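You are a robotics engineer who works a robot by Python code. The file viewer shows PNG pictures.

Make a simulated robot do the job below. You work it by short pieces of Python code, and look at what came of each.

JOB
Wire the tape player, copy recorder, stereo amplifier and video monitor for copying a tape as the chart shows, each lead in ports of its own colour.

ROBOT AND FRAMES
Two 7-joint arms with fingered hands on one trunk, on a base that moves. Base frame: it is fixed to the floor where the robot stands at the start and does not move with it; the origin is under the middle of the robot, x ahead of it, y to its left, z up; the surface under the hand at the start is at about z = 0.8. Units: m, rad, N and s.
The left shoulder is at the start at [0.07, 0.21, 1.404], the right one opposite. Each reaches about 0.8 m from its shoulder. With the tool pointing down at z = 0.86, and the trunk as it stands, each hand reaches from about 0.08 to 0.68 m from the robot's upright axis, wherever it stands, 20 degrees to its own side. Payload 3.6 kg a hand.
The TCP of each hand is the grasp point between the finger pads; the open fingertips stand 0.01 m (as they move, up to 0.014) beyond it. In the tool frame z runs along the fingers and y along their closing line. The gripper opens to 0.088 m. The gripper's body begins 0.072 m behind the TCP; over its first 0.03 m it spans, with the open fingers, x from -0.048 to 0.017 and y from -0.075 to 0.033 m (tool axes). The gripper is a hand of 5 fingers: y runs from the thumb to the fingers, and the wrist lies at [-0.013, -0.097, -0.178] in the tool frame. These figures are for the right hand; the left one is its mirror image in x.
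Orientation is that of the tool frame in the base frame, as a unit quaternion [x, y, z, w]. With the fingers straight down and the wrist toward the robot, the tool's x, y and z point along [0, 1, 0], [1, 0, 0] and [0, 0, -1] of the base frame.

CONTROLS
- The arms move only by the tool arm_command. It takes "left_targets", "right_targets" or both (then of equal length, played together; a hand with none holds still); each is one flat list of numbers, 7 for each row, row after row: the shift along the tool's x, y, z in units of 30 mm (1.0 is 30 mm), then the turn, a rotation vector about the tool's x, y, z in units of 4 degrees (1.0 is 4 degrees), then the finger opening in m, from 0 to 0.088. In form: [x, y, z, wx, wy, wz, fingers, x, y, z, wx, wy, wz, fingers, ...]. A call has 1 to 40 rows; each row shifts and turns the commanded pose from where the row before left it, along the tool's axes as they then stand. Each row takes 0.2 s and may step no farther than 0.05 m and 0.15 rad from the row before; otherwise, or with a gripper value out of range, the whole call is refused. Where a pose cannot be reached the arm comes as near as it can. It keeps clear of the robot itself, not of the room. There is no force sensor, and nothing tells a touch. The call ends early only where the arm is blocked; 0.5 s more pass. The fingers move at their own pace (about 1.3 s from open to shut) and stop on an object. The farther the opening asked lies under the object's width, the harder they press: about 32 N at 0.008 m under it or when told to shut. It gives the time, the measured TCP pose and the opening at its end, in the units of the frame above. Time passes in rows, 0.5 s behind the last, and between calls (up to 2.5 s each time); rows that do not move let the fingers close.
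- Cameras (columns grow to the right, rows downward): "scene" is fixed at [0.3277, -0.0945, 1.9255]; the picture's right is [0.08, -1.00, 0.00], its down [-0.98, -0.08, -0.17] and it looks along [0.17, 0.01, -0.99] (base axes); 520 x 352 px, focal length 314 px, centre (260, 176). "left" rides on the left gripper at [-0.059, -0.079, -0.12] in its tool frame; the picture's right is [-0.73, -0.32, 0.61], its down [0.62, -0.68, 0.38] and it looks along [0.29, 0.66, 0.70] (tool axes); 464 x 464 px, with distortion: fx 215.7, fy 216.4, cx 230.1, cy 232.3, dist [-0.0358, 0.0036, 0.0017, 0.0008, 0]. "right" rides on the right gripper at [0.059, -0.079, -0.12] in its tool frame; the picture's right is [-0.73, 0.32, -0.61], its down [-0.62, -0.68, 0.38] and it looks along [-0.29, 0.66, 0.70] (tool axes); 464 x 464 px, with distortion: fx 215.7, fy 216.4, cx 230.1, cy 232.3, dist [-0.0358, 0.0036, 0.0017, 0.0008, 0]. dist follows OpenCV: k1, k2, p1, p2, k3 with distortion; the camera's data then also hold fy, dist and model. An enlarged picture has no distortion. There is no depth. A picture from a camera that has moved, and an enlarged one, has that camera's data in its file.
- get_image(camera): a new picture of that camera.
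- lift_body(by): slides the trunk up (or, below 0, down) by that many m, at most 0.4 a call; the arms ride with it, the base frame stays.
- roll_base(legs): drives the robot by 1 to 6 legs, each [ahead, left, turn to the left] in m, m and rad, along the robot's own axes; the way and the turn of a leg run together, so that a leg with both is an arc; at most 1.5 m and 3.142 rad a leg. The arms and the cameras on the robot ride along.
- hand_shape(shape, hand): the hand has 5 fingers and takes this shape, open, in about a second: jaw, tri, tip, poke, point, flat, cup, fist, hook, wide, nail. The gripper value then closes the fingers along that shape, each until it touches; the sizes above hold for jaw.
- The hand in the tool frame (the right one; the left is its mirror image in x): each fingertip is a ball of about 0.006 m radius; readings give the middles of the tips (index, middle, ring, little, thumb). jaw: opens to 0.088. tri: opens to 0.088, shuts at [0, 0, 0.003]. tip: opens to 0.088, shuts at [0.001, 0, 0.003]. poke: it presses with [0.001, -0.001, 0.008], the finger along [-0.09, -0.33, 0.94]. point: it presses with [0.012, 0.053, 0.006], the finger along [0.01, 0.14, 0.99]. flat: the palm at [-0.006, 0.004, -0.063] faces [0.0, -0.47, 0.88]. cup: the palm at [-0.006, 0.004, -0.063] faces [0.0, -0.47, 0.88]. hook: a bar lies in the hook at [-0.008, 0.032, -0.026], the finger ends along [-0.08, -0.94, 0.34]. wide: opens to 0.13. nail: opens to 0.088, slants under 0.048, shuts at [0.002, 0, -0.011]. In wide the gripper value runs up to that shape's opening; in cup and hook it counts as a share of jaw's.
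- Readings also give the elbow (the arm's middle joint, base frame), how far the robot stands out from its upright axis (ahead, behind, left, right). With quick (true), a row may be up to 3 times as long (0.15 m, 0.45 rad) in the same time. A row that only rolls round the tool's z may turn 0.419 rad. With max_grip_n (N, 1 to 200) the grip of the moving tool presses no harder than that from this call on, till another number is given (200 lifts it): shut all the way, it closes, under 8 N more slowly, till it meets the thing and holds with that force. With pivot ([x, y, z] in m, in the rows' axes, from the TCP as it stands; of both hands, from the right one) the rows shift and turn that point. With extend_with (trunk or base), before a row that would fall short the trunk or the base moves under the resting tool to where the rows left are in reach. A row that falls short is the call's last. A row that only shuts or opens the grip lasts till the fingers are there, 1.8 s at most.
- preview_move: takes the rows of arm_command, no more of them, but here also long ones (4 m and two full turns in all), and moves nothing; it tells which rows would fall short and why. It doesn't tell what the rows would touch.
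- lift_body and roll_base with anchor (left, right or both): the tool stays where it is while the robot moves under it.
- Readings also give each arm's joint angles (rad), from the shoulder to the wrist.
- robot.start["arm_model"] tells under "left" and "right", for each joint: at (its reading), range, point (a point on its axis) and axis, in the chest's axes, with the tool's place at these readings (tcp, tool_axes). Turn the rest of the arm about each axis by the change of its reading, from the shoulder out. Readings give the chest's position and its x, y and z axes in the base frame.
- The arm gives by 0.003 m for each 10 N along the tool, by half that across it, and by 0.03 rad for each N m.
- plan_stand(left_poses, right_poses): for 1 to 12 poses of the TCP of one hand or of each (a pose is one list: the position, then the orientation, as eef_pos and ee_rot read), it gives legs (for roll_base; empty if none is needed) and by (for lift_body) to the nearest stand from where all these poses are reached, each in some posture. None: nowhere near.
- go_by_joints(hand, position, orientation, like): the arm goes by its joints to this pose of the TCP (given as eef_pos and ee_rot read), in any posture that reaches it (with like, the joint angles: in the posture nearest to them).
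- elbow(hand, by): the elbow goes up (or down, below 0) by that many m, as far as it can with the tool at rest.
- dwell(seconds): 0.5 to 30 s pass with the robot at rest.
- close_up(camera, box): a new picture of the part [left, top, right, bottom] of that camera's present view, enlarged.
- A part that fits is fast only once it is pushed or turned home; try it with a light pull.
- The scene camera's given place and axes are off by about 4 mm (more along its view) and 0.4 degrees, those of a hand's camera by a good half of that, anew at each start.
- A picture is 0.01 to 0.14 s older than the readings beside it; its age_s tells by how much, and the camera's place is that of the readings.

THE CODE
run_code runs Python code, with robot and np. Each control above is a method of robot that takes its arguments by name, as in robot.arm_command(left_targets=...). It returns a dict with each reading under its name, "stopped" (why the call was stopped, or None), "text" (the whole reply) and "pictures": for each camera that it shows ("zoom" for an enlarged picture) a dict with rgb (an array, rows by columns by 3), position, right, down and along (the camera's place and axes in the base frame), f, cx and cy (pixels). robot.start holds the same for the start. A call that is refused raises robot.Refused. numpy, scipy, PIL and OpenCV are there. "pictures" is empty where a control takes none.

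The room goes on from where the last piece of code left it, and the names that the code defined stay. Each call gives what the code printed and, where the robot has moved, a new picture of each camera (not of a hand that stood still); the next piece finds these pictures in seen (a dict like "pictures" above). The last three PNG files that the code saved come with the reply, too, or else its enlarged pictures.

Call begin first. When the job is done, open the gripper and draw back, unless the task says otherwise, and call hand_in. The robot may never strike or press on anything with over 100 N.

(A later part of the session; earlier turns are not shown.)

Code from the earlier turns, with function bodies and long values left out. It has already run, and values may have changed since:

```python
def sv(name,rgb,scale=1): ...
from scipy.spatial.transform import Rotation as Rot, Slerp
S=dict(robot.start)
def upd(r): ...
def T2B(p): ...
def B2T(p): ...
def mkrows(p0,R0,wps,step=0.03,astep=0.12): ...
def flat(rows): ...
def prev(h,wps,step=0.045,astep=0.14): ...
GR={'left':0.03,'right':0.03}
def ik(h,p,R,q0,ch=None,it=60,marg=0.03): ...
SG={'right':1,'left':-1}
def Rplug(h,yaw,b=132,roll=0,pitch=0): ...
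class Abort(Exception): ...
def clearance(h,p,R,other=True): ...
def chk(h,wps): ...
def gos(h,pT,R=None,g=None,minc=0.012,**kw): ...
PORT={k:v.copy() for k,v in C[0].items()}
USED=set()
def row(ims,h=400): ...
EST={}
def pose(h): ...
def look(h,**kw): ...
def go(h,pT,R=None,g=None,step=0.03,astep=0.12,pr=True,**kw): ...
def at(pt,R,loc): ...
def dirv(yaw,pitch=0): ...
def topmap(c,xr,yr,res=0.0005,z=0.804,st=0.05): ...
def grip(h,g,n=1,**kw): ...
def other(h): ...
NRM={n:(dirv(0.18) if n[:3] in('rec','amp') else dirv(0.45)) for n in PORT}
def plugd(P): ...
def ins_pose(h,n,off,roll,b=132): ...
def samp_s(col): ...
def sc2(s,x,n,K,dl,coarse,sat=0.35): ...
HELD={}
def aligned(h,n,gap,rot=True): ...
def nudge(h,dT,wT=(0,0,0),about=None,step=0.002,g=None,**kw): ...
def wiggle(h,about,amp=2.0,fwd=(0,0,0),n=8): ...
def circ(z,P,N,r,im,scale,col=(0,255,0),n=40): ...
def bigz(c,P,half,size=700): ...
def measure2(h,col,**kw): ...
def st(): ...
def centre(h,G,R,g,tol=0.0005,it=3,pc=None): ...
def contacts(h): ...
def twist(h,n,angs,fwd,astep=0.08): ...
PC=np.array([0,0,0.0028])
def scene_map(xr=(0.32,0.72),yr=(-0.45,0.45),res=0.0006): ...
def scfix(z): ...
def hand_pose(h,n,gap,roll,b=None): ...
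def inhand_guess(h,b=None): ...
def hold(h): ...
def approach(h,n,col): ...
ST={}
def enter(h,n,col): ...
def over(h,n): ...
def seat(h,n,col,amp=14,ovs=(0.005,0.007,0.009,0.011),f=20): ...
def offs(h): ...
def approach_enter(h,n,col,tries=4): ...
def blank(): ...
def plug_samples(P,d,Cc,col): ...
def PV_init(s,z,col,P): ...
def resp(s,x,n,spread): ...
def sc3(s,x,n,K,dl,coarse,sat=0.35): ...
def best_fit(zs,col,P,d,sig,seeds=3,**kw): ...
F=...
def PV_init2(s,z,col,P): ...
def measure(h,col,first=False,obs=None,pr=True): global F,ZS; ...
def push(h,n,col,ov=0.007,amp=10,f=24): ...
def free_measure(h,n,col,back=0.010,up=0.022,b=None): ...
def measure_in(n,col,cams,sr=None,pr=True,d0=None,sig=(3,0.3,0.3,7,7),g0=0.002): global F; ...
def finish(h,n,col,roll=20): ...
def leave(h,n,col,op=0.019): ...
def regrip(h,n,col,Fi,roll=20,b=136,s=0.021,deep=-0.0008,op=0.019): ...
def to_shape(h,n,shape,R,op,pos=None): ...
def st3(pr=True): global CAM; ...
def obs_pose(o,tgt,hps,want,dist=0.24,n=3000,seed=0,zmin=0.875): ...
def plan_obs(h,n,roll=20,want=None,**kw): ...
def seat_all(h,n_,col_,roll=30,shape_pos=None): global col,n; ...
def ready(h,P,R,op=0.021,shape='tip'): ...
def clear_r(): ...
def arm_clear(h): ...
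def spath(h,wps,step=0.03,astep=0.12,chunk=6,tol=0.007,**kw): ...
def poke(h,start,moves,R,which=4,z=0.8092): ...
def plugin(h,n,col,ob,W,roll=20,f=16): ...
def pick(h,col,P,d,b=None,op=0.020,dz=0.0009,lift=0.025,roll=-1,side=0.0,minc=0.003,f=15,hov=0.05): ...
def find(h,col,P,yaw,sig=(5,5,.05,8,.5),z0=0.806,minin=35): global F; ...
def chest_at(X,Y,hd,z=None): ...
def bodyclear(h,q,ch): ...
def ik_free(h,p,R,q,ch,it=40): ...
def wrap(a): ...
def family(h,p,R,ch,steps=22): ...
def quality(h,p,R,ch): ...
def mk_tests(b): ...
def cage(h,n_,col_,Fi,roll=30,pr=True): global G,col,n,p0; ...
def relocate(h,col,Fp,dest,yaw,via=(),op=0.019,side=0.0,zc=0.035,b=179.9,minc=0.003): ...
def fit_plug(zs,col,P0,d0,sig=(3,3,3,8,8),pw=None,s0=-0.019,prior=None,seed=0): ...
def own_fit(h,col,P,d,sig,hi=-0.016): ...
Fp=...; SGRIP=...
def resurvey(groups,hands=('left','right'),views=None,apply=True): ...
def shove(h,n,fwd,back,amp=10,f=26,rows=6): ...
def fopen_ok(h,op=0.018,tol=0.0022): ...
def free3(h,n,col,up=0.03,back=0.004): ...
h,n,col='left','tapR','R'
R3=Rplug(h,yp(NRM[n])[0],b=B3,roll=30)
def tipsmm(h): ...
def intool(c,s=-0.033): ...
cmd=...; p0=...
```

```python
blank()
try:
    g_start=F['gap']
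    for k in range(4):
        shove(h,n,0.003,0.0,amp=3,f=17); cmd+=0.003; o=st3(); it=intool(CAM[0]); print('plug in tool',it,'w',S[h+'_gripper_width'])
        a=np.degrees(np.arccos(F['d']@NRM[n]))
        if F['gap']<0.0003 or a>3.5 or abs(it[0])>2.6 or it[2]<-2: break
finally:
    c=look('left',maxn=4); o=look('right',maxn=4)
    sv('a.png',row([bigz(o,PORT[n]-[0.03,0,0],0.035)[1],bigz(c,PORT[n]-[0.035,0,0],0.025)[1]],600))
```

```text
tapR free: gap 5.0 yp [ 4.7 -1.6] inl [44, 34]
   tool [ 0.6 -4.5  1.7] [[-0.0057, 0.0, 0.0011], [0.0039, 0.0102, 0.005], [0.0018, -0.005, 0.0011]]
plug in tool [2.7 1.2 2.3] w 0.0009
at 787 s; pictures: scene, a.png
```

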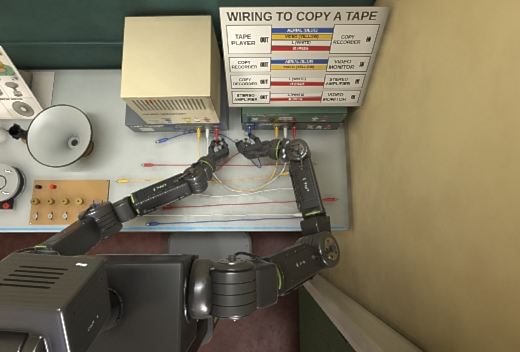

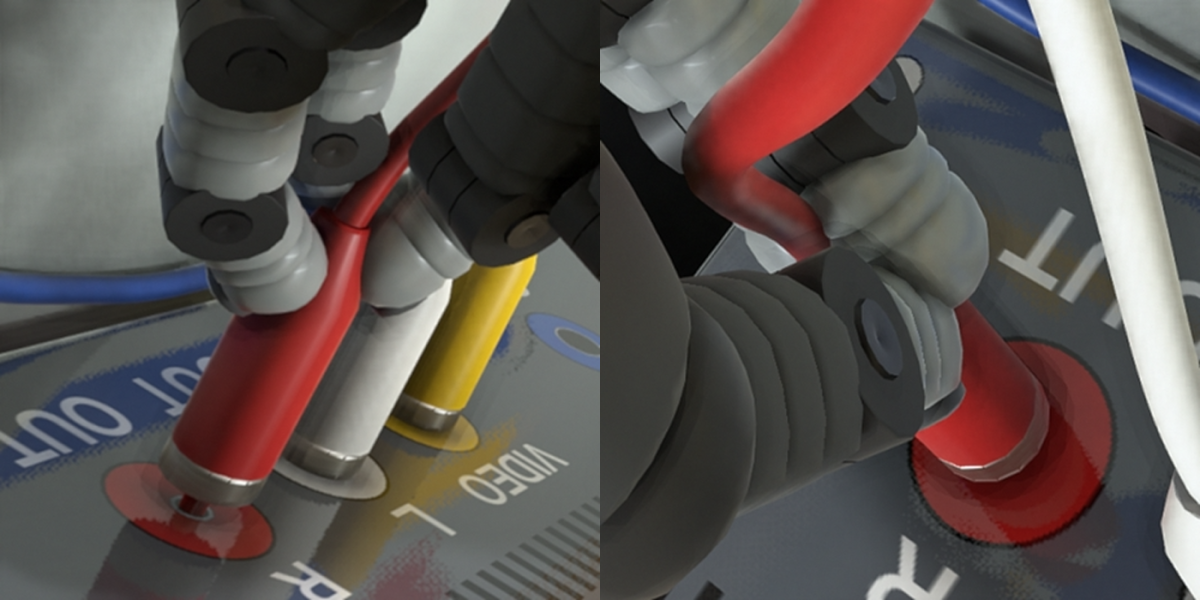

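```python
blank()
def strt(gain=0.8,lim=0.003):
    e=(F['d']-NRM[n])*0.038; e[0]=0; e=np.clip(gain*e,-lim,lim); nudge(h,e,step=0.002); o=st3(); print('  moved',(e*1000).round(1),'plug in tool',intool(CAM[0]),'w',S[h+'_gripper_width']); return o
try:
    o=strt(0.9)
finally:
    c=look('left',maxn=4); o=look('right',maxn=4)
    sv('a.png',row([bigz(o,PORT[n]-[0.03,0,0],0.035)[1],bigz(c,PORT[n]-[0.035,0,0],0.025)[1]],600))
```

```text
tapR free: gap 4.9 yp [ 1.9 -0.8] inl [44, 31]
   tool [ 0.7 -2.5  1.3] [[-0.0057, 0.0, 0.0011], [0.0039, 0.0102, 0.005], [0.0018, -0.005, 0.0011]]
  moved [ 0.   2.2 -0.9] plug in tool [2.6 1.3 2.3] w 0.0009
at 788 s; pictures: scene, a.png
```

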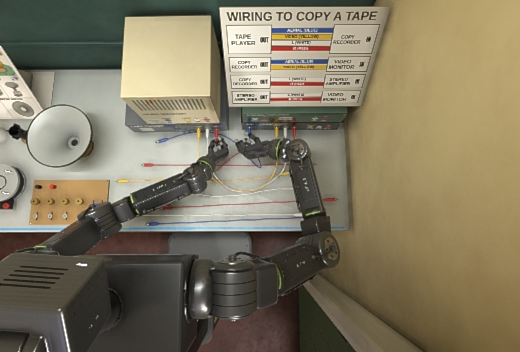

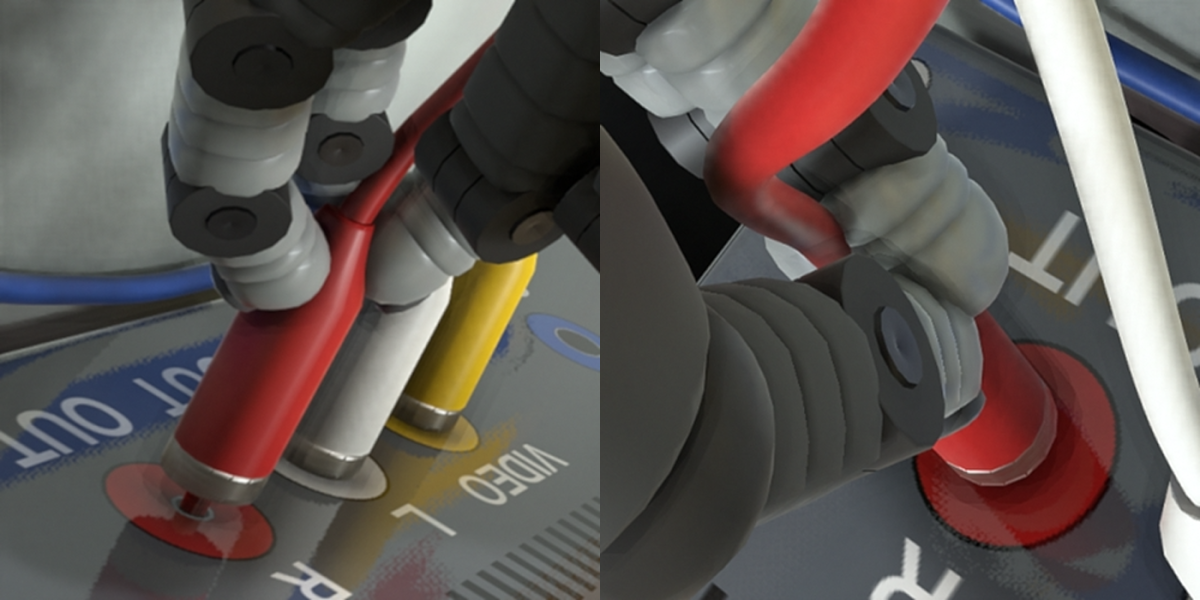

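```python
blank()
def shove2(h,n,fwd,lat=(0,0,0),amp=4,f=17):
    p,R=pose(h); c=T2B(PORT[n]); N=T2B(NRM[n]); W=[]; g=GR[h]; L=T2B(np.array(lat,float))
    for a,x in zip(amp*np.array([0,-.5,-1,-.4,.4,1,.5,0]),[.4,.7,1,1,1,1,1,1]):
        M=Rot.from_rotvec(N*np.radians(a)).as_matrix(); W.append((c+M@(p+L*x-c)+N*x*fwd,M@R,g))
    EST.pop(h,None); return upd(robot.arm_command(**{h+'_targets':flat(mkrows(p,R,W,0.02,0.149))},max_grip_n=f))
try:
    for k in range(4):
        e=(F['d']-NRM[n])*0.038; e[0]=0; e=np.clip(0.8*e,-0.002,0.002); ff=np.array([0,-SG[h]*0.5,0])*0.0025*(k<2)
        shove2(h,n,0.0025,e+ff,amp=5,f=17); cmd+=0.0025; o=st3(); it=intool(CAM[0]); adv=(B2T(CAM[0].tool()[0])-p0)@NRM[n]; print('plug in tool',it,'w',S[h+'_gripper_width'],'overdrive %.1f'%((cmd-adv)*1000))
        a=np.degrees(np.arccos(F['d']@NRM[n]))
        if F['gap']<0.0003 or a>4.5 or abs(it[0])>4 or it[2]<-2: break
finally:
    c=look('left',maxn=4); o=look('right',maxn=4)
    sv('a.png',row([bigz(o,PORT[n]-[0.03,0,0],0.035)[1],bigz(c,PORT[n]-[0.035,0,0],0.025)[1]],600))
```

```text
tapR free: gap 4.0 yp [-0.  -0.2] inl [40, 26]
   tool [ 1.9 -1.2  0.6] [[-0.0051, -0.0006, 0.0013], [0.0042, 0.01, 0.0038], [0.0018, -0.005, 0.0011]]
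plug in tool [2.7 1.1 1.9] w 0.0013 overdrive 3.6
tapR free: gap 0.6 yp [-1.3 -0.3] inl [37, 26]
   tool [ 5.1 -0.6  0.7] [[-0.0051, -0.0006, 0.0013], [0.0042, 0.01, 0.0038], [0.0018, -0.005, 0.0011]]
plug in tool [2.7 1.  2.2] w 0.0013 overdrive 2.9
tapR free: gap -0.1 yp [ 0.4 -0.3] inl [39, 29]
   tool [ 6.  -1.8  0.5] [[-0.0051, -0.0006, 0.0013], [0.0042, 0.01, 0.0038], [0.0018, -0.005, 0.0011]]
plug in tool [2.7 0.9 1.9] w 0.0012 overdrive 4.5
at 794 s; pictures: scene, left, a.png
```

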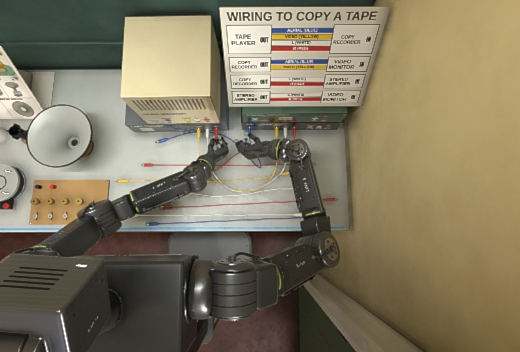

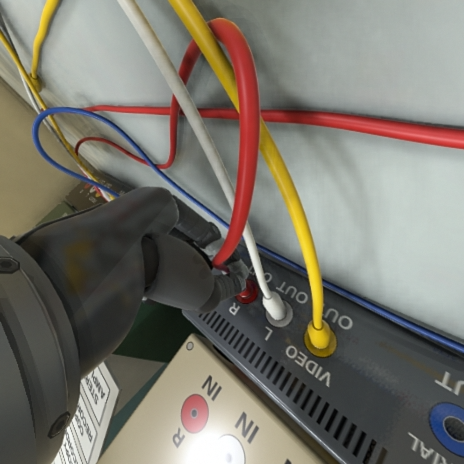

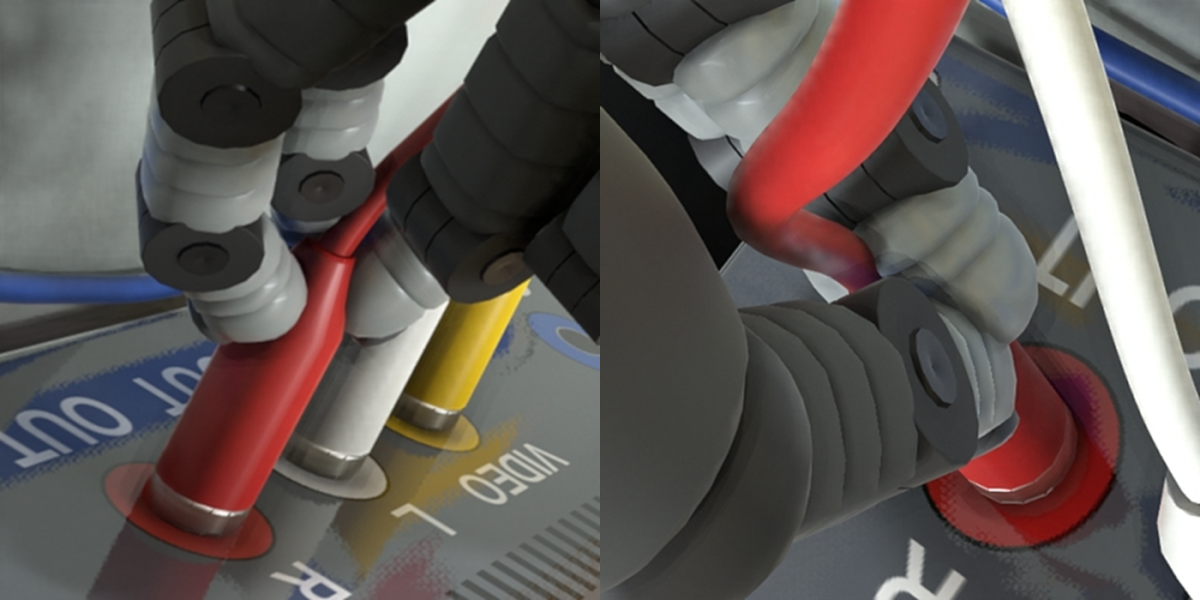

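```python
blank()
try:
    ovd=cmd-(B2T(CAM[0].tool()[0])-p0)@NRM[n]
    nudge(h,-(ovd-0.001)*NRM[n]+np.array([0,SG[h]*0.45,0])*(ovd-0.001),step=0.002); o=st3()
    grip(h,0.018,n=2); print(fopen_ok(h)); c,o=free3(h,n,col); USED.add(n)
    for n_,c_ in (('tapL','W'),('tapV','Y')): measure_in(n_,c_,[o,c],sig=(2,0.3,0.3,3,3),g0=0.001)
finally:
    c=look('left',maxn=4); o=look('right',maxn=4)
    sv('a.png',row([bigz(o,PORT[n]-[0.02,0,0],0.035)[1],bigz(c,PORT['tapL']-[0.02,0,0],0.05)[1]],600))
```

```text
tapR free: gap -0.1 yp [ 0.7 -0.1] inl [39, 27]
   tool [ 5.8 -1.9  0.5] [[-0.0051, -0.0006, 0.0013], [0.0042, 0.01, 0.0038], [0.0021, -0.0063, 0.0007]]
left grip 0.0207 ix [-0.0077, 0.0152, 0.0027] th [0.0004, -0.0164, 0.0017]
(np.True_, array([0.8, 1.3, 1.3]))
tapR free: gap -0.0 yp [ 0.7 -0.4] inl [27, 76]
tapL free: gap -0.0 yp [1.1 0.8] inl [23, 76]
tapV free: gap 0.2 yp [1.6 1.4] inl [30, 77]
at 798 s; pictures: scene, left, a.png
```

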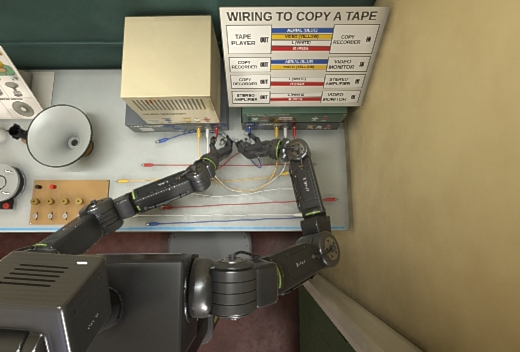

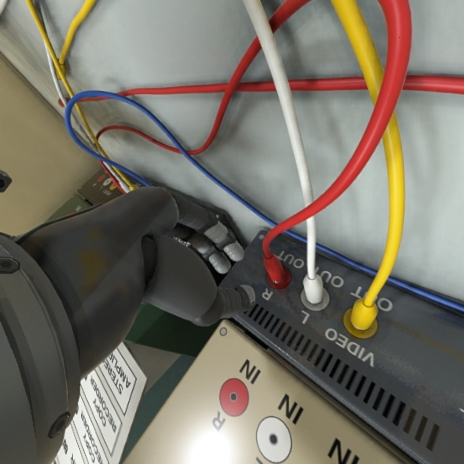

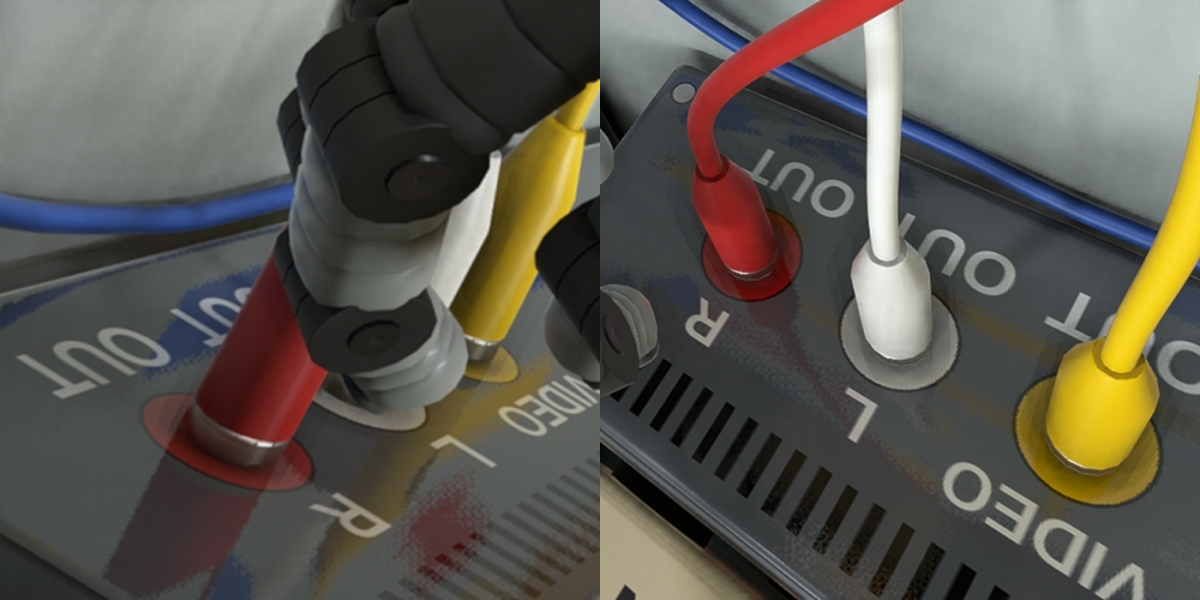

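```python
blank()
try:
    h='left'
    gos(h,[0.60,0.06,0.92],R3,pr=False)
    ready(h,[0.58,0.22,0.90],Rplug(h,70,b=165),op=0.021,shape='tip')
    print(S['left_joint angles'])
    Fp=find(h,'B',[.645,.26],100,sig=(8,8,.05,10,.5),minin=10)
finally:
    c=look('left',maxn=4)
    sv('a.png',row([F['ims'][0],topmap(c,(0.52,0.70),(0.10,0.40),0.0004,z=0.806)],500))
```

```text
left grip 0.0215 ix [0.0, 0.0159, 0.0031] th [0.0005, -0.0164, 0.0016]
[-0.002, 0.047, -0.51, 2.002, -0.274, -1.358, 0.045]
found [0.6434 0.2625 0.806 ] [105.7   0. ] [84] n 4 raw z,pitch [ 0.806 -0.2  ]
Traceback (most recent call last):
  File "code119", line 10, in <module>
    sv('a.png',row([F['ims'][0],topmap(c,(0.52,0.70),(0.10,0.40),0.0004,z=0.806)],500))
                                ~~~~~~^^^^^^^^^^^^^^^^^^^^^^^^^^^^^^^^^^^^^^^^^^
  File "code21", line 4, in topmap
    im=Image.fromarray(rect(c,[xr[1],yr[1],z],[0,-1,0],[-1,0,0],(0,yr[1]-yr[0]),(0,xr[1]-xr[0]),res)); D=ImageDraw.Draw(im)
                       ~~~~^^^^^^^^^^^^^^^^^^^^^^^^^^^^^^^^^^^^^^^^^^^^^^^^^^^^^^^^^^^^^^^^^^^^^^^^^
  File "code12", line 6, in rect
    px=proj(c,P.reshape(-1,3)@RT.T).reshape(len(vs),len(us),2).astype('float32')
       ~~~~^^^^^^^^^^^^^^^^^^^^^^^^
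  File "code3", line 24, in proj
    q=np.array(P,float)-c['position']; x,y,z=q@c['right'],q@c['down'],q@c['along']; x=x/z;y=y/z
                        ~^^^^^^^^^^^^
TypeError: 'Cam' object is not subscriptable
at 807 s; pictures: scene, left
```

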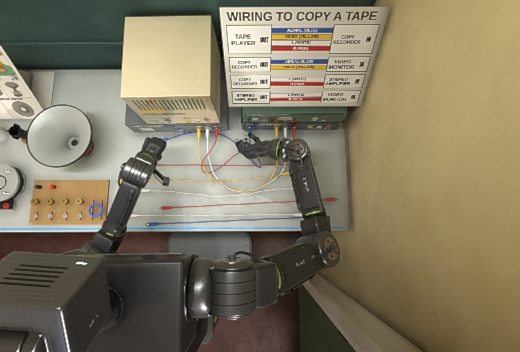

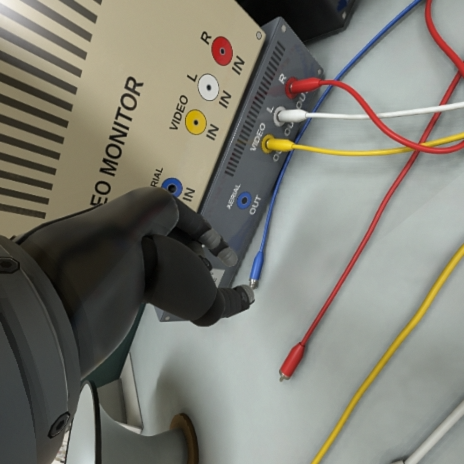

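```python
blank()
sv('a.png',row([F['ims'][0],topmap(c.img(),(0.52,0.70),(0.10,0.40),0.0004,z=0.806)],500))
G=Fp['P']-SGRIP*Fp['d']
for b in (132,150,165,179.9,-165,-150):
    for ro in (-1,-6,-12):
        R=Rplug(h,105.7,b=b,roll=ro); p=T2B(at(G,R,PC)); q,ok=ik(h,p,R,S[h+'_joint angles'])
        print(b,ro,clearance(h,p,R),ok,np.round(q,2))
```

```text
132 -1 (-0.01413622523084589, 'left:ix2') False [ 0.47 -0.37 -0.35  0.65 -1.19 -1.38  0.81]
132 -6 (-0.01112624935167993, 'left:ix2') False [ 0.45 -0.37 -0.38  0.65 -1.26 -1.38  0.9 ]
132 -12 (-0.00732035337178304, 'left:ix2') False [ 0.43 -0.37 -0.4   0.63 -1.35 -1.38  1.01]
150 -1 (-0.010496954750778487, 'left:ix2') True [ 0.3  -0.26 -0.4   1.1  -0.93 -1.31  0.71]
150 -6 (-0.006521348455900567, 'left:ix2') True [ 0.26 -0.26 -0.41  1.11 -1.03 -1.27  0.79]
150 -12 (-0.0015689836000496345, 'left:ix2') True [ 0.22 -0.26 -0.42  1.11 -1.15 -1.23  0.9 ]
165 -1 (-0.006897468888672365, 'left:ix2') True [ 0.18 -0.22 -0.31  1.33 -0.75 -1.18  0.65]
165 -6 (-0.0024022931503599916, 'left:ix2') True [ 0.14 -0.22 -0.32  1.35 -0.84 -1.11  0.72]
165 -12 (0.003166943529433374, 'left:ix2') True [ 0.09 -0.23 -0.33  1.35 -0.97 -1.03  0.82]
179.9 -1 (-0.0030686789749604267, 'left:ix2') True [ 0.1  -0.17 -0.23  1.48 -0.5  -1.05  0.6 ]
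179.9 -6 (0.0016476671802919778, 'left:ix2') True [ 0.06 -0.17 -0.24  1.49 -0.58 -0.96  0.65]
179.9 -12 (0.007479493972387129, 'left:ix2') True [ 0.01 -0.19 -0.24  1.5  -0.71 -0.84  0.73]
-165 -1 (0.0008046278445408388, 'left:ix2') True [ 0.04 -0.12 -0.15  1.55 -0.19 -0.9   0.53]
-165 -6 (0.005429980350479379, 'left:ix2') True [ 0.   -0.12 -0.17  1.56 -0.25 -0.8   0.56]
-165 -12 (0.0111212375534483, 'left:ix1') True [-0.04 -0.12 -0.17  1.56 -0.34 -0.66  0.61]
-150 -1 (0.004382353551596229, 'left:ix2') True [ 0.   -0.05 -0.1   1.54  0.18 -0.75  0.44]
-150 -6 (0.008609442050140036, 'left:ix2') True [-0.03 -0.03 -0.13  1.54  0.15 -0.63  0.45]
-150 -12 (0.011947749789034132, 'table:th1') True [-0.06 -0.01 -0.16  1.53  0.11 -0.49  0.48]
at 807 s; pictures: a.png
```

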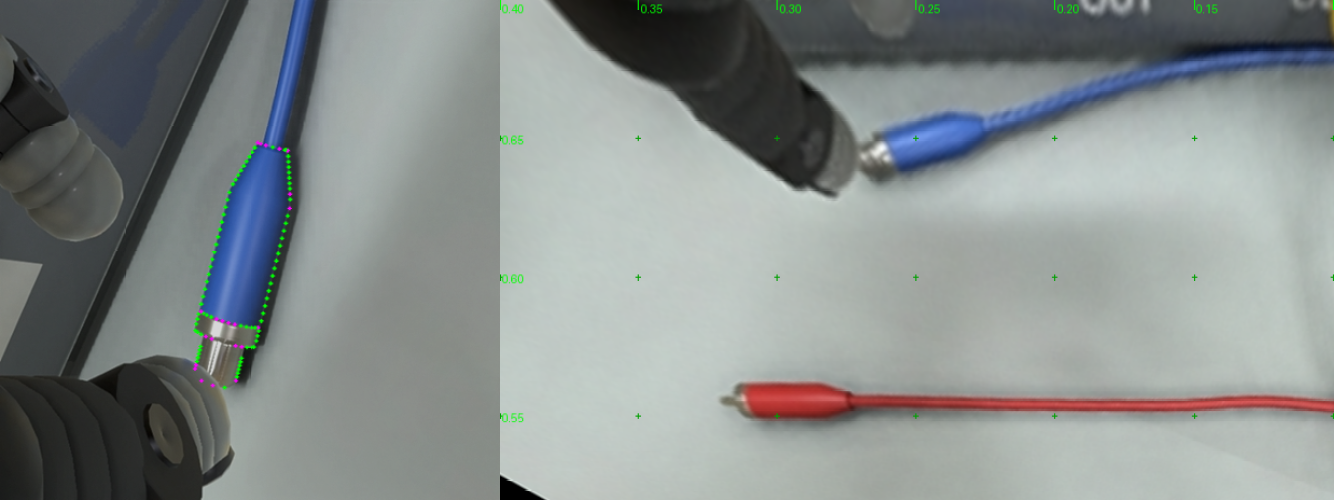

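```python
blank()
def relocate(h,col,Fp,dest,yaw,via=(),op=0.019,side=0.0,zc=0.035,b=179.9,minc=0.003,roll=0,hov=0.05):
    pick(h,col,Fp['P'],Fp['d'],b=b,op=op,dz=0.0007,roll=roll,side=side,f=12,lift=min(zc,0.02),minc=minc,hov=hov)
    R=Rplug(h,yaw,b=b,roll=roll); W=[(T2B(p),Rplug(h,y,b=b,roll=roll),0) for p,y in via]+[(T2B(at([*dest,0.807+zc],R,PC)),R,0)]
    c=chk(h,W)
    if c[0]<min(minc,0.004): raise Abort('clearance %s'%(c,))
    spath(h,W,step=0.025); look(h,maxn=4); go(h,at([*dest,0.8102],R,PC),R,step=0.008,pr=False); w=S[h+'_gripper_width']
    grip(h,0.022); nudge(h,[0,0,0.06],step=0.015); HELD.pop(h,None); print('laid down, had',w)
    return np.array([*dest,0.806])+SGRIP*dirv(yaw)
b_=-158
R=Rplug(h,105.7,b=b_,roll=-3); R2=Rplug(h,20,b=b_,roll=-3)
print(clearance(h,T2B(at(G,R,PC)),R),clearance(h,T2B(at(G+[0,0,.05],R,PC)),R))
for dest in ([.585,.215],[.57,.215],[.55,.215]):
    print(dest,clearance(h,T2B(at([*dest,.807],R2,PC)),R2),ik(h,T2B(at([*dest,.807],R2,PC)),R2,S[h+'_joint angles']))
for b2 in (-170,179.9):
    R2=Rplug(h,20,b=b2); print(b2,clearance(h,T2B(at([.585,.215,.807],R2,PC)),R2),ik(h,T2B(at([.585,.215,.807],R2,PC)),R2,S[h+'_joint angles']))
```

```text
(0.0042954283341281145, 'left:ix2') (0.0042954283341281145, 'left:ix2')
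[0.585, 0.215] (-0.0029268308831971734, 'left:wrist') (array([ 0.4043,  0.2331, -0.4694,  1.1485,  1.1728, -1.3209, -0.9526]), True)
[0.57, 0.215] (0.01207316911680284, 'left:wrist') (array([ 0.3531,  0.2556, -0.4707,  1.2297,  1.1679, -1.3189, -0.9217]), True)
[0.55, 0.215] (0.016224379570445133, 'horn:wrist') (array([ 0.2882,  0.2839, -0.4724,  1.3282,  1.1612, -1.3131, -0.8856]), True)
-170 (0.020453616768678302, 'table:th1') (array([ 0.3234,  0.2861, -0.5328,  1.3728,  1.0028, -1.2046, -0.8608]), True)
179.9 (0.02079996527362294, 'table:th1') (array([ 0.2714,  0.3518, -0.6123,  1.5141,  0.8893, -1.0632, -0.8059]), True)
at 807 s; pictures: none, as the robot has not moved
```

```python
blank()
b_=-166
R2=Rplug(h,22,b=b_,roll=-5); print(clearance(h,T2B(at([.587,.215,.807],R2,PC)),R2))
try:
    Pn=relocate(h,'B',Fp,(.587,.215),22,via=[([.61,.235,.835],85)],b=b_,roll=-5,zc=0.022,op=0.019)
    gos(h,[0.55,0.19,0.875],Rplug(h,30,b=140),pr=True)
finally:
    c=look('left',maxn=4)
    sv('a.png',topmap(c.img(),(0.48,0.70),(0.05,0.36),0.0004,z=0.806))
```

```text
(0.016706541481620166, 'horn:wrist')
pick err [-1.6 -1.2  3.5] n 2 inl [41] thumb x -0.0003
pick err [-1.2 -0.8  3.3] n 2 inl [43] thumb x -0.0003
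left grip 0.0133 ix [-0.0006, 0.0077, 0.0036] th [-0.001, -0.0113, 0.0025]
left grip 0.0121 ix [-0.0006, 0.0071, 0.0016] th [-0.0011, -0.0106, 0.001]
lifted w 0.0 offs [0.3, 1.6] inl [2] dx [-0.   0.  -0.4 -0.1  0.6]
Traceback (most recent call last):
  File "code122", line 5, in <module>
    Pn=relocate(h,'B',Fp,(.587,.215),22,via=[([.61,.235,.835],85)],b=b_,roll=-5,zc=0.022,op=0.019)
  File "code121", line 3, in relocate
    pick(h,col,Fp['P'],Fp['d'],b=b,op=op,dz=0.0007,roll=roll,side=side,f=12,lift=min(zc,0.02),minc=minc,hov=hov)
    ~~~~^^^^^^^^^^^^^^^^^^^^^^^^^^^^^^^^^^^^^^^^^^^^^^^^^^^^^^^^^^^^^^^^^^^^^^^^^^^^^^^^^^^^^^^^^^^^^^^^^^^^^^^^
  File "code77", line 20, in pick
    if not 0.0072<w<0.0135: sv('a.png',row(ims,400)); raise Abort('grip width %s'%w)
                                                      ^^^^^^^^^^^^^^^^^^^^^^^^^^^^^^
Abort: grip width 0.0
at 815 s; pictures: scene, left, a.png
```

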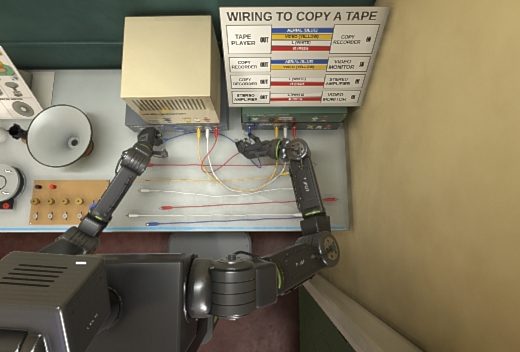

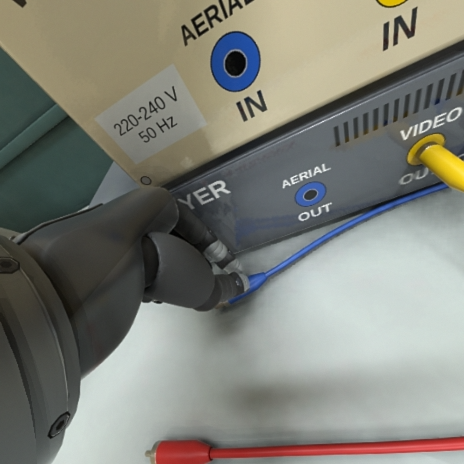

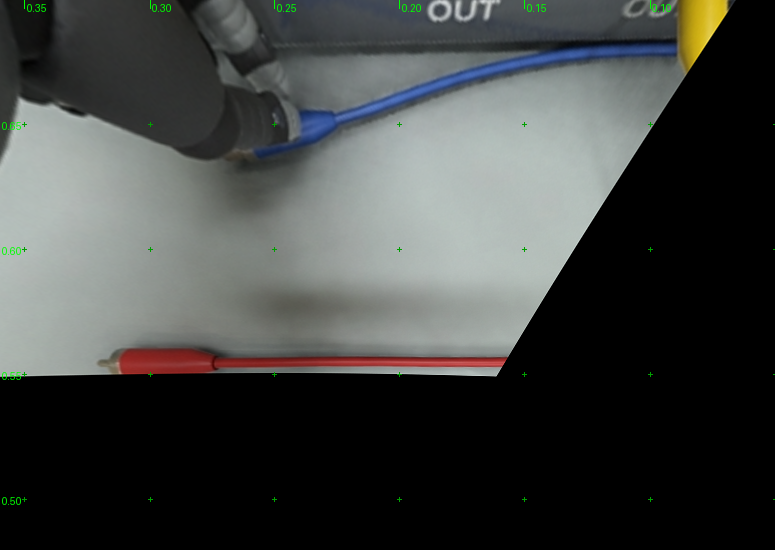

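```python
blank()
EST.clear()
try:
    nudge(h,[-0.03,0,0.02],step=0.012); c=look(h,maxn=4)
    for b in (140,144,148):
        R=Rplug(h,0,b=b,roll=-1); print(b,clearance(h,T2B(at([.669,.234,.809],R,PC)),R),ik(h,T2B(at([.669,.234,.809],R,PC)),R,S[h+'_joint angles']))
    R=Rplug(h,0,b=144,roll=-1)
    gos(h,[.60,.234,.87],Rplug(h,60,b=170),pr=False); gos(h,[.625,.234,.85],R)
    Fp=find(h,'B',[.6434,.2625],105,sig=(5,5,.05,10,.5),minin=10)
finally:
    c=look('left',maxn=4)
    sv('a.png',topmap(c.img(),(0.58,0.70),(0.12,0.32),0.0003,z=0.806))
```

```text
140 (0.008349027729182232, 'left:lit') (array([ 0.8792,  0.6176, -1.6926,  1.3956,  0.2058, -0.1056, -0.0529]), True)
144 (0.0036589690450044097, 'left:lit') (array([ 0.9809,  0.5981, -1.8188,  1.3788,  0.4189, -0.0824, -0.1226]), True)
148 (-0.001034300070120944, 'left:lit') (array([ 1.0907,  0.5627, -1.9675,  1.3553,  0.6578, -0.0409, -0.2021]), True)
left at [0.626 0.234 0.848] q [ 0.72  0.75 -1.42  1.7   0.64 -0.36 -0.57] elb [0.37 0.55 1.12]
found [0.6418 0.2622 0.806 ] [105.8   0. ] [86] n 1 raw z,pitch [0.806 0.3  ]
at 823 s; pictures: scene, left, a.png
```

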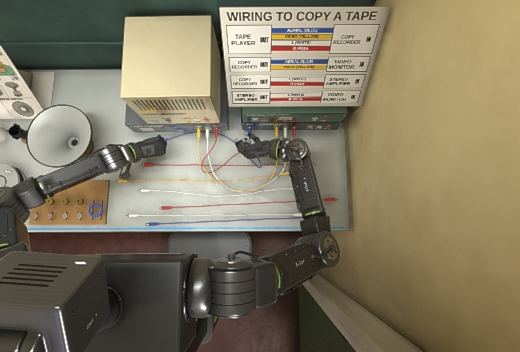

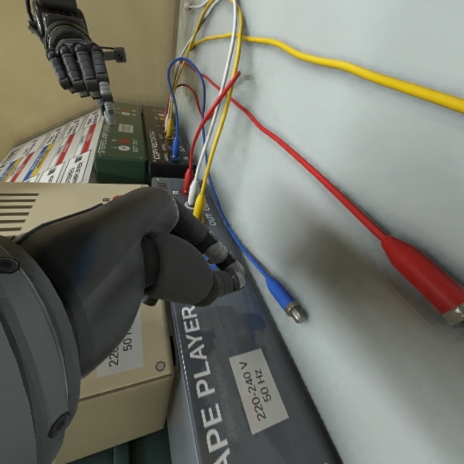

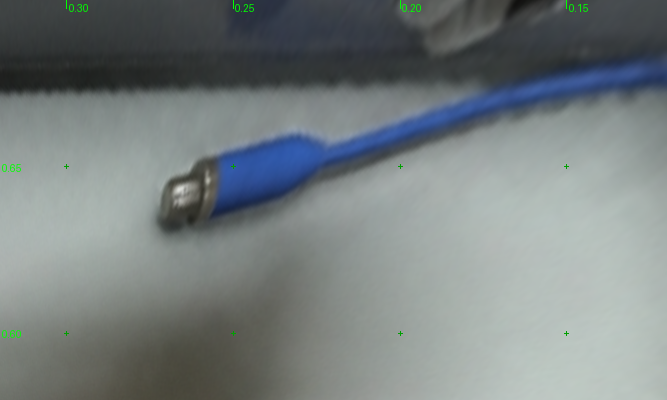

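```python
blank()
try:
    R=Rplug(h,0,b=138,roll=-1)
    gos(h,at([.660,.235,.838],R,PC),R,minc=0.004,pr=False,step=0.015); c=look(h,maxn=4); print(c.n)
    gos(h,at([.668,.235,.822],R,PC),R,minc=0.003,pr=False,step=0.008); c=look(h,maxn=4); print(c.n,B2T(c.tool()[0]+c.tool()[1]@PC))
    gos(h,at([.668,.235,.8088],R,PC),R,minc=0.002,pr=False,step=0.005); c=look(h,maxn=4); print(c.n,B2T(c.tool()[0]+c.tool()[1]@PC),tipsmm(h))
    im1=bigz(c,np.array([.655,.235,.806]),0.04)[1]
    go(h,at([.605,.232,.8088],R,PC),R,pr=False,step=0.008); c=look(h,maxn=4)
    im2=bigz(c,np.array([.605,.235,.806]),0.05)[1]
    go(h,at([.612,.232,.85],R,PC),R,pr=False,step=0.012)
finally:
    c=look('left',maxn=4)
    sv('a.png',row([im1,im2,topmap(c.img(),(0.53,0.70),(0.12,0.32),0.0003,z=0.806)],450))
```

```text
3
3 [0.6679 0.2345 0.823 ]
3 [0.6681 0.2349 0.8082] [[-0.8, 2.8, 2.5], [7.1, -2.5, -48.9], [2.2, -3.3, 1.5]]
at 830 s; pictures: scene, left, a.png
```

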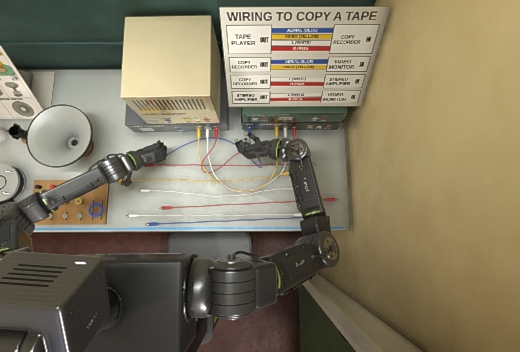

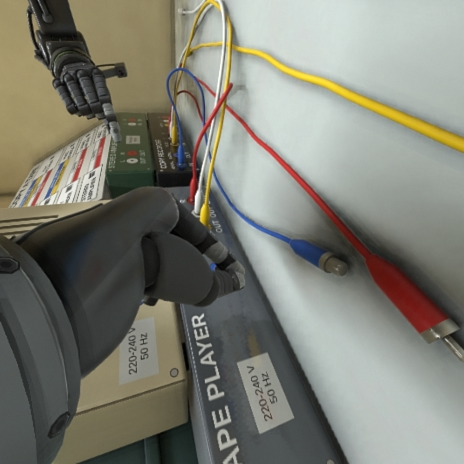

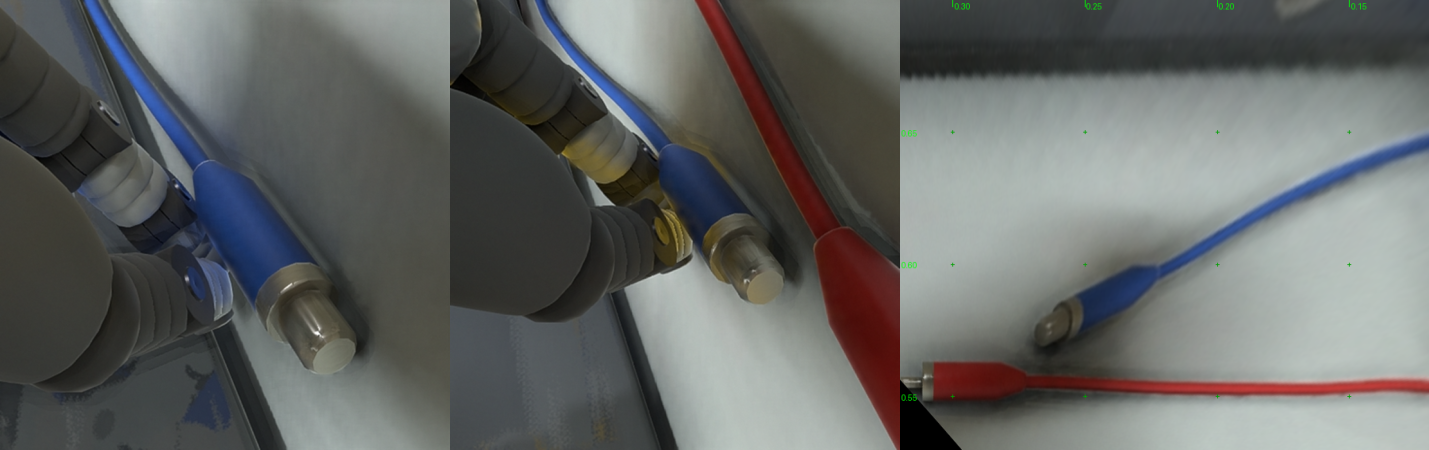

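```python
blank()
try:
    gos(h,[.58,.23,.88],Rplug(h,60,b=170),g=0.019,pr=False); gos(h,[.57,.235,.865],Rplug(h,115,b=179.9))
    Fp=find(h,'B',[.578,.257],120,sig=(6,6,.05,10,.5),minin=30)
    Pn=relocate(h,'B',Fp,(.592,.205),15,via=[([.59,.225,.84],80)],b=179.9,roll=-2,zc=0.022,op=0.019)
    gos(h,[0.565,0.195,0.865],Rplug(h,35,b=140),pr=True)
finally:
    c=look('left',maxn=4)
    sv('a.png',topmap(c.img(),(0.48,0.70),(0.05,0.36),0.0004,z=0.806))
```

```text
left at [0.569 0.233 0.864] q [-0.06 -0.07 -0.46  1.88 -0.57 -1.41  0.83] elb [0.21 0.33 0.99]
found [0.5772 0.2595 0.806 ] [117.4   0. ] [75] n 2 raw z,pitch [ 0.806 -1.3  ]
pick err [-0.2 -1.1  2. ] n 1 inl [36] thumb x 0.0005
pick err [-0.4 -0.9  1.8] n 1 inl [36] thumb x 0.0005
left grip 0.0115 ix [-0.0007, 0.0088, 0.0028] th [0.0004, -0.0123, 0.0025]
left grip 0.0098 ix [-0.0016, 0.0087, 0.0036] th [-0.0003, -0.0114, 0.002]
lifted w 0.0096 offs [1.1, 2.0] inl [31] dx [ 0.3  1.  -0.9 -7.7  4.9]
left grip 0.0218 ix [-0.0007, 0.0167, 0.0046] th [-0.0001, -0.0178, 0.0024]
laid down, had 0.0081
left at [0.565 0.194 0.866] q [ 0.16  0.42 -1.01  1.94 -0.35 -1.04  0.02] elb [0.27 0.47 1.01]
at 854 s; pictures: scene, left, a.png
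```

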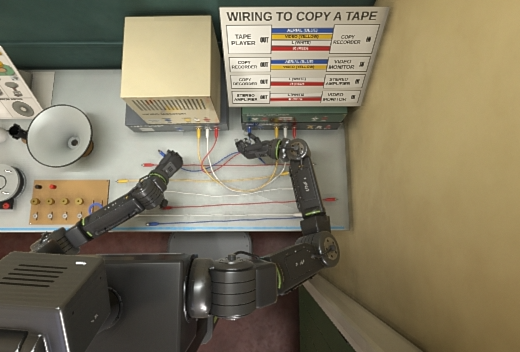

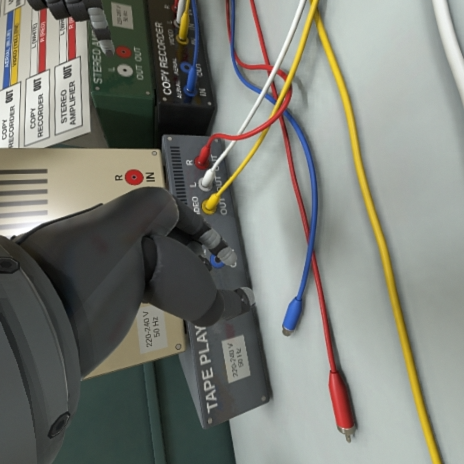

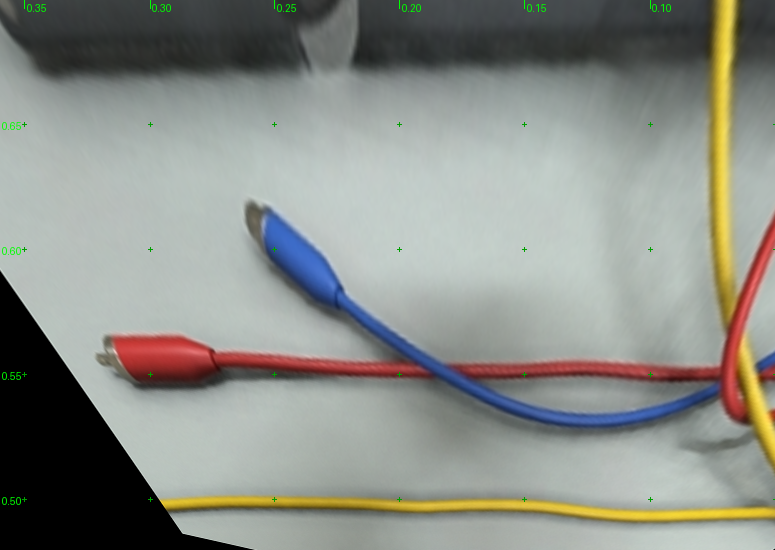

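```python
blank()
h,n,col='left','tapA','B'
try:
    Fp=find(h,'B',[.611,.252],47,sig=(6,6,.05,10,.5),minin=30)
    ob=plan_obs(h,n)
    print(prev('right',[(ob[1],ob[2],GR['right'])])[:200])
    ims=pick(h,col,Fp['P'],Fp['d'])
    plugin(h,n,col,ob,[([.60,.205,.85],20,10)])
finally:
    sv('a.png',row(ims+F['ims'],380))
```

```text
found [0.6063 0.2527 0.806 ] [47.9  0. ] [86] n 4 raw z,pitch [ 0.806 -0.3  ]
obs [0.613 0.08  0.942] [ 41.3    4.69 -23.55   0.28 141.11 237.78] [ 0.37  0.87 -0.31]
every row is in reach
right fingertips at the last pose, as now bent (base frame): [[0.595, 0.142, 0.938], [0.582, 0.102, 0.96], [0.581, 0.099, 0.976], [0.58, 0.098, 0.987], [0.62, 0.115, 0.942]]
pick err [ 0.8  1.9 -0. ] n 2 inl [42] thumb x -0.0009
pick err [-0.4 -0.  -0.2] n 3 inl [44] thumb x -0.0007
left grip 0.0119 ix [0.0003, 0.0101, 0.0032] th [0.0013, -0.0103, 0.0015]
left grip 0.0106 ix [0.0003, 0.0101, 0.0032] th [-0.0004, -0.0093, 0.0022]
lifted w 0.0107 offs [0.7, 0.9] inl [31] dx [ 0.  -0.3 -1.8  4.8  0.4]
w 0.0101 q [0.567, 0.463, -1.295, 1.679, 0.113, -0.829, -0.581]
gap 30.8 lat -0.04 0.80 yp [-0.4  1. ] inl [40, 33] hold 20.4 offs [0.0, 0.5] w 0.008 n 4 4
at 866 s; pictures: scene, right, left, a.png
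```

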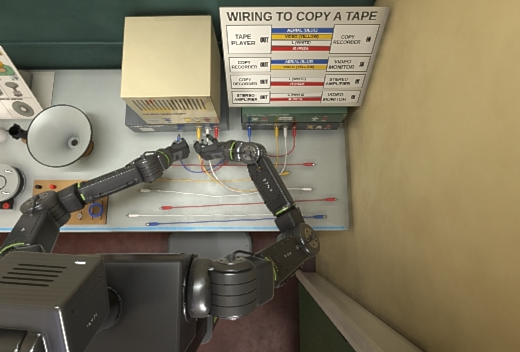

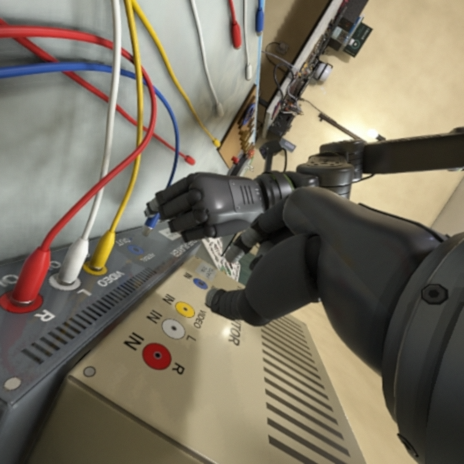

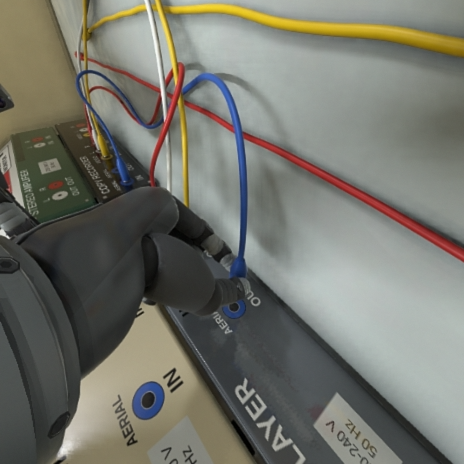

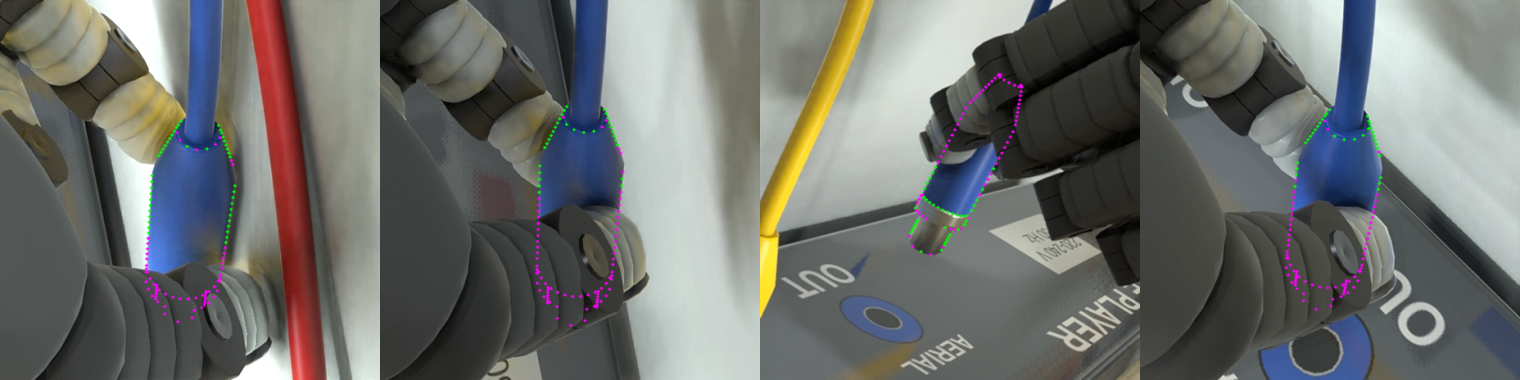

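```python
blank()
def latv(v,n): return v-NRM[n]*(v@NRM[n])
def seat_pinch(h,n,col,f=20,steps=8,fw=0.002,amp=6,ffy=0.45,ffz=0.0,ovmax=0.0065):
    h0=hold(h); ST['lat']=np.zeros(3); ST['p1']=B2T(pose(h)[0]); ov=over(h,n)
    for k in range(steps):
        e=np.clip(0.85*latv((F['d']-NRM[n])*(hold(h)+0.005),n),-0.002,0.002); x=fw if ov+fw<ovmax+0.001 else max(0,ovmax-ov)
        ff=np.array([0,-SG[h]*ffy,ffz])*x*(ov<0.0035); lat=e+ff
        shove2(h,n,x,lat,amp=amp if ov<0.004 else amp*1.7,f=f); ST['cmd']+=x; ST['lat']+=lat; measure(h,col); ov=over(h,n)
        print('    overdrive %.1f'%(ov*1000),'drift',((latv(B2T(pose(h)[0])-ST['p1'],n)-ST['lat'])*1000).round(1))
        if F['gap']<0.00025 and F['inl'][0]>=12: return True
        if hold(h)<max(0.0135,h0-0.006) or abs(np.mean(offs(h)))>2.8 or S[h+'_gripper_width']<0.0055: return False
    return False
try:
    approach_enter(h,n,col)
    ok=seat_pinch(h,n,col); print(ok)
finally:
    sv('a.png',row(F['ims'],450))
```

```text
gap 12.1 lat -0.69 -0.41 yp [1.2 1.1] inl [33, 32] hold 20.6 offs [0.1, 0.6] w 0.008 n 3 4
gap 7.4 lat -0.05 0.06 yp [-1.   1.3] inl [30, 32] hold 18.5 offs [0.5, 0.9] w 0.01 n 3 4
gap 7.3 lat -0.03 0.13 yp [2.1 0.1] inl [29, 36] hold 18.5 offs [0.1, 0.9] w 0.0082 n 4 4
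    overdrive 2.2 drift [ 0.  -1.  -0.1]
gap 7.4 lat -0.16 0.02 yp [ 0.9 -0.7] inl [31, 35] hold 18.1 offs [0.1, 0.9] w 0.0082 n 3 4
    overdrive 4.0 drift [-0.  -1.7  0.2]
gap 7.4 lat -0.28 -0.13 yp [ 0.7 -1.3] inl [25, 36] hold 16.7 offs [0.1, 0.0] w 0.0082 n 4 4
    overdrive 4.6 drift [ 0.  -1.9  0.5]
gap 4.4 lat -0.10 -0.14 yp [-1.2 -1. ] inl [27, 41] hold 16.9 offs [-2.1, 1.1] w 0.0077 n 3 4
    overdrive 3.7 drift [-0. -1. -0.]
gap 3.9 lat -0.03 -0.14 yp [ 0.5 -0.7] inl [22, 41] hold 16.5 offs [-1.5, 1.6] w 0.0072 n 4 4
    overdrive 4.8 drift [-0.  -1.5  0.6]
gap 3.5 lat 0.02 0.16 yp [0.9 1.9] inl [14, 38] hold 13.5 offs [3.6, 3.1] w 0.0088 n 3 4
    overdrive 3.5 drift [ 0. -3.  3.]
False
at 882 s; pictures: scene, left, a.png
```

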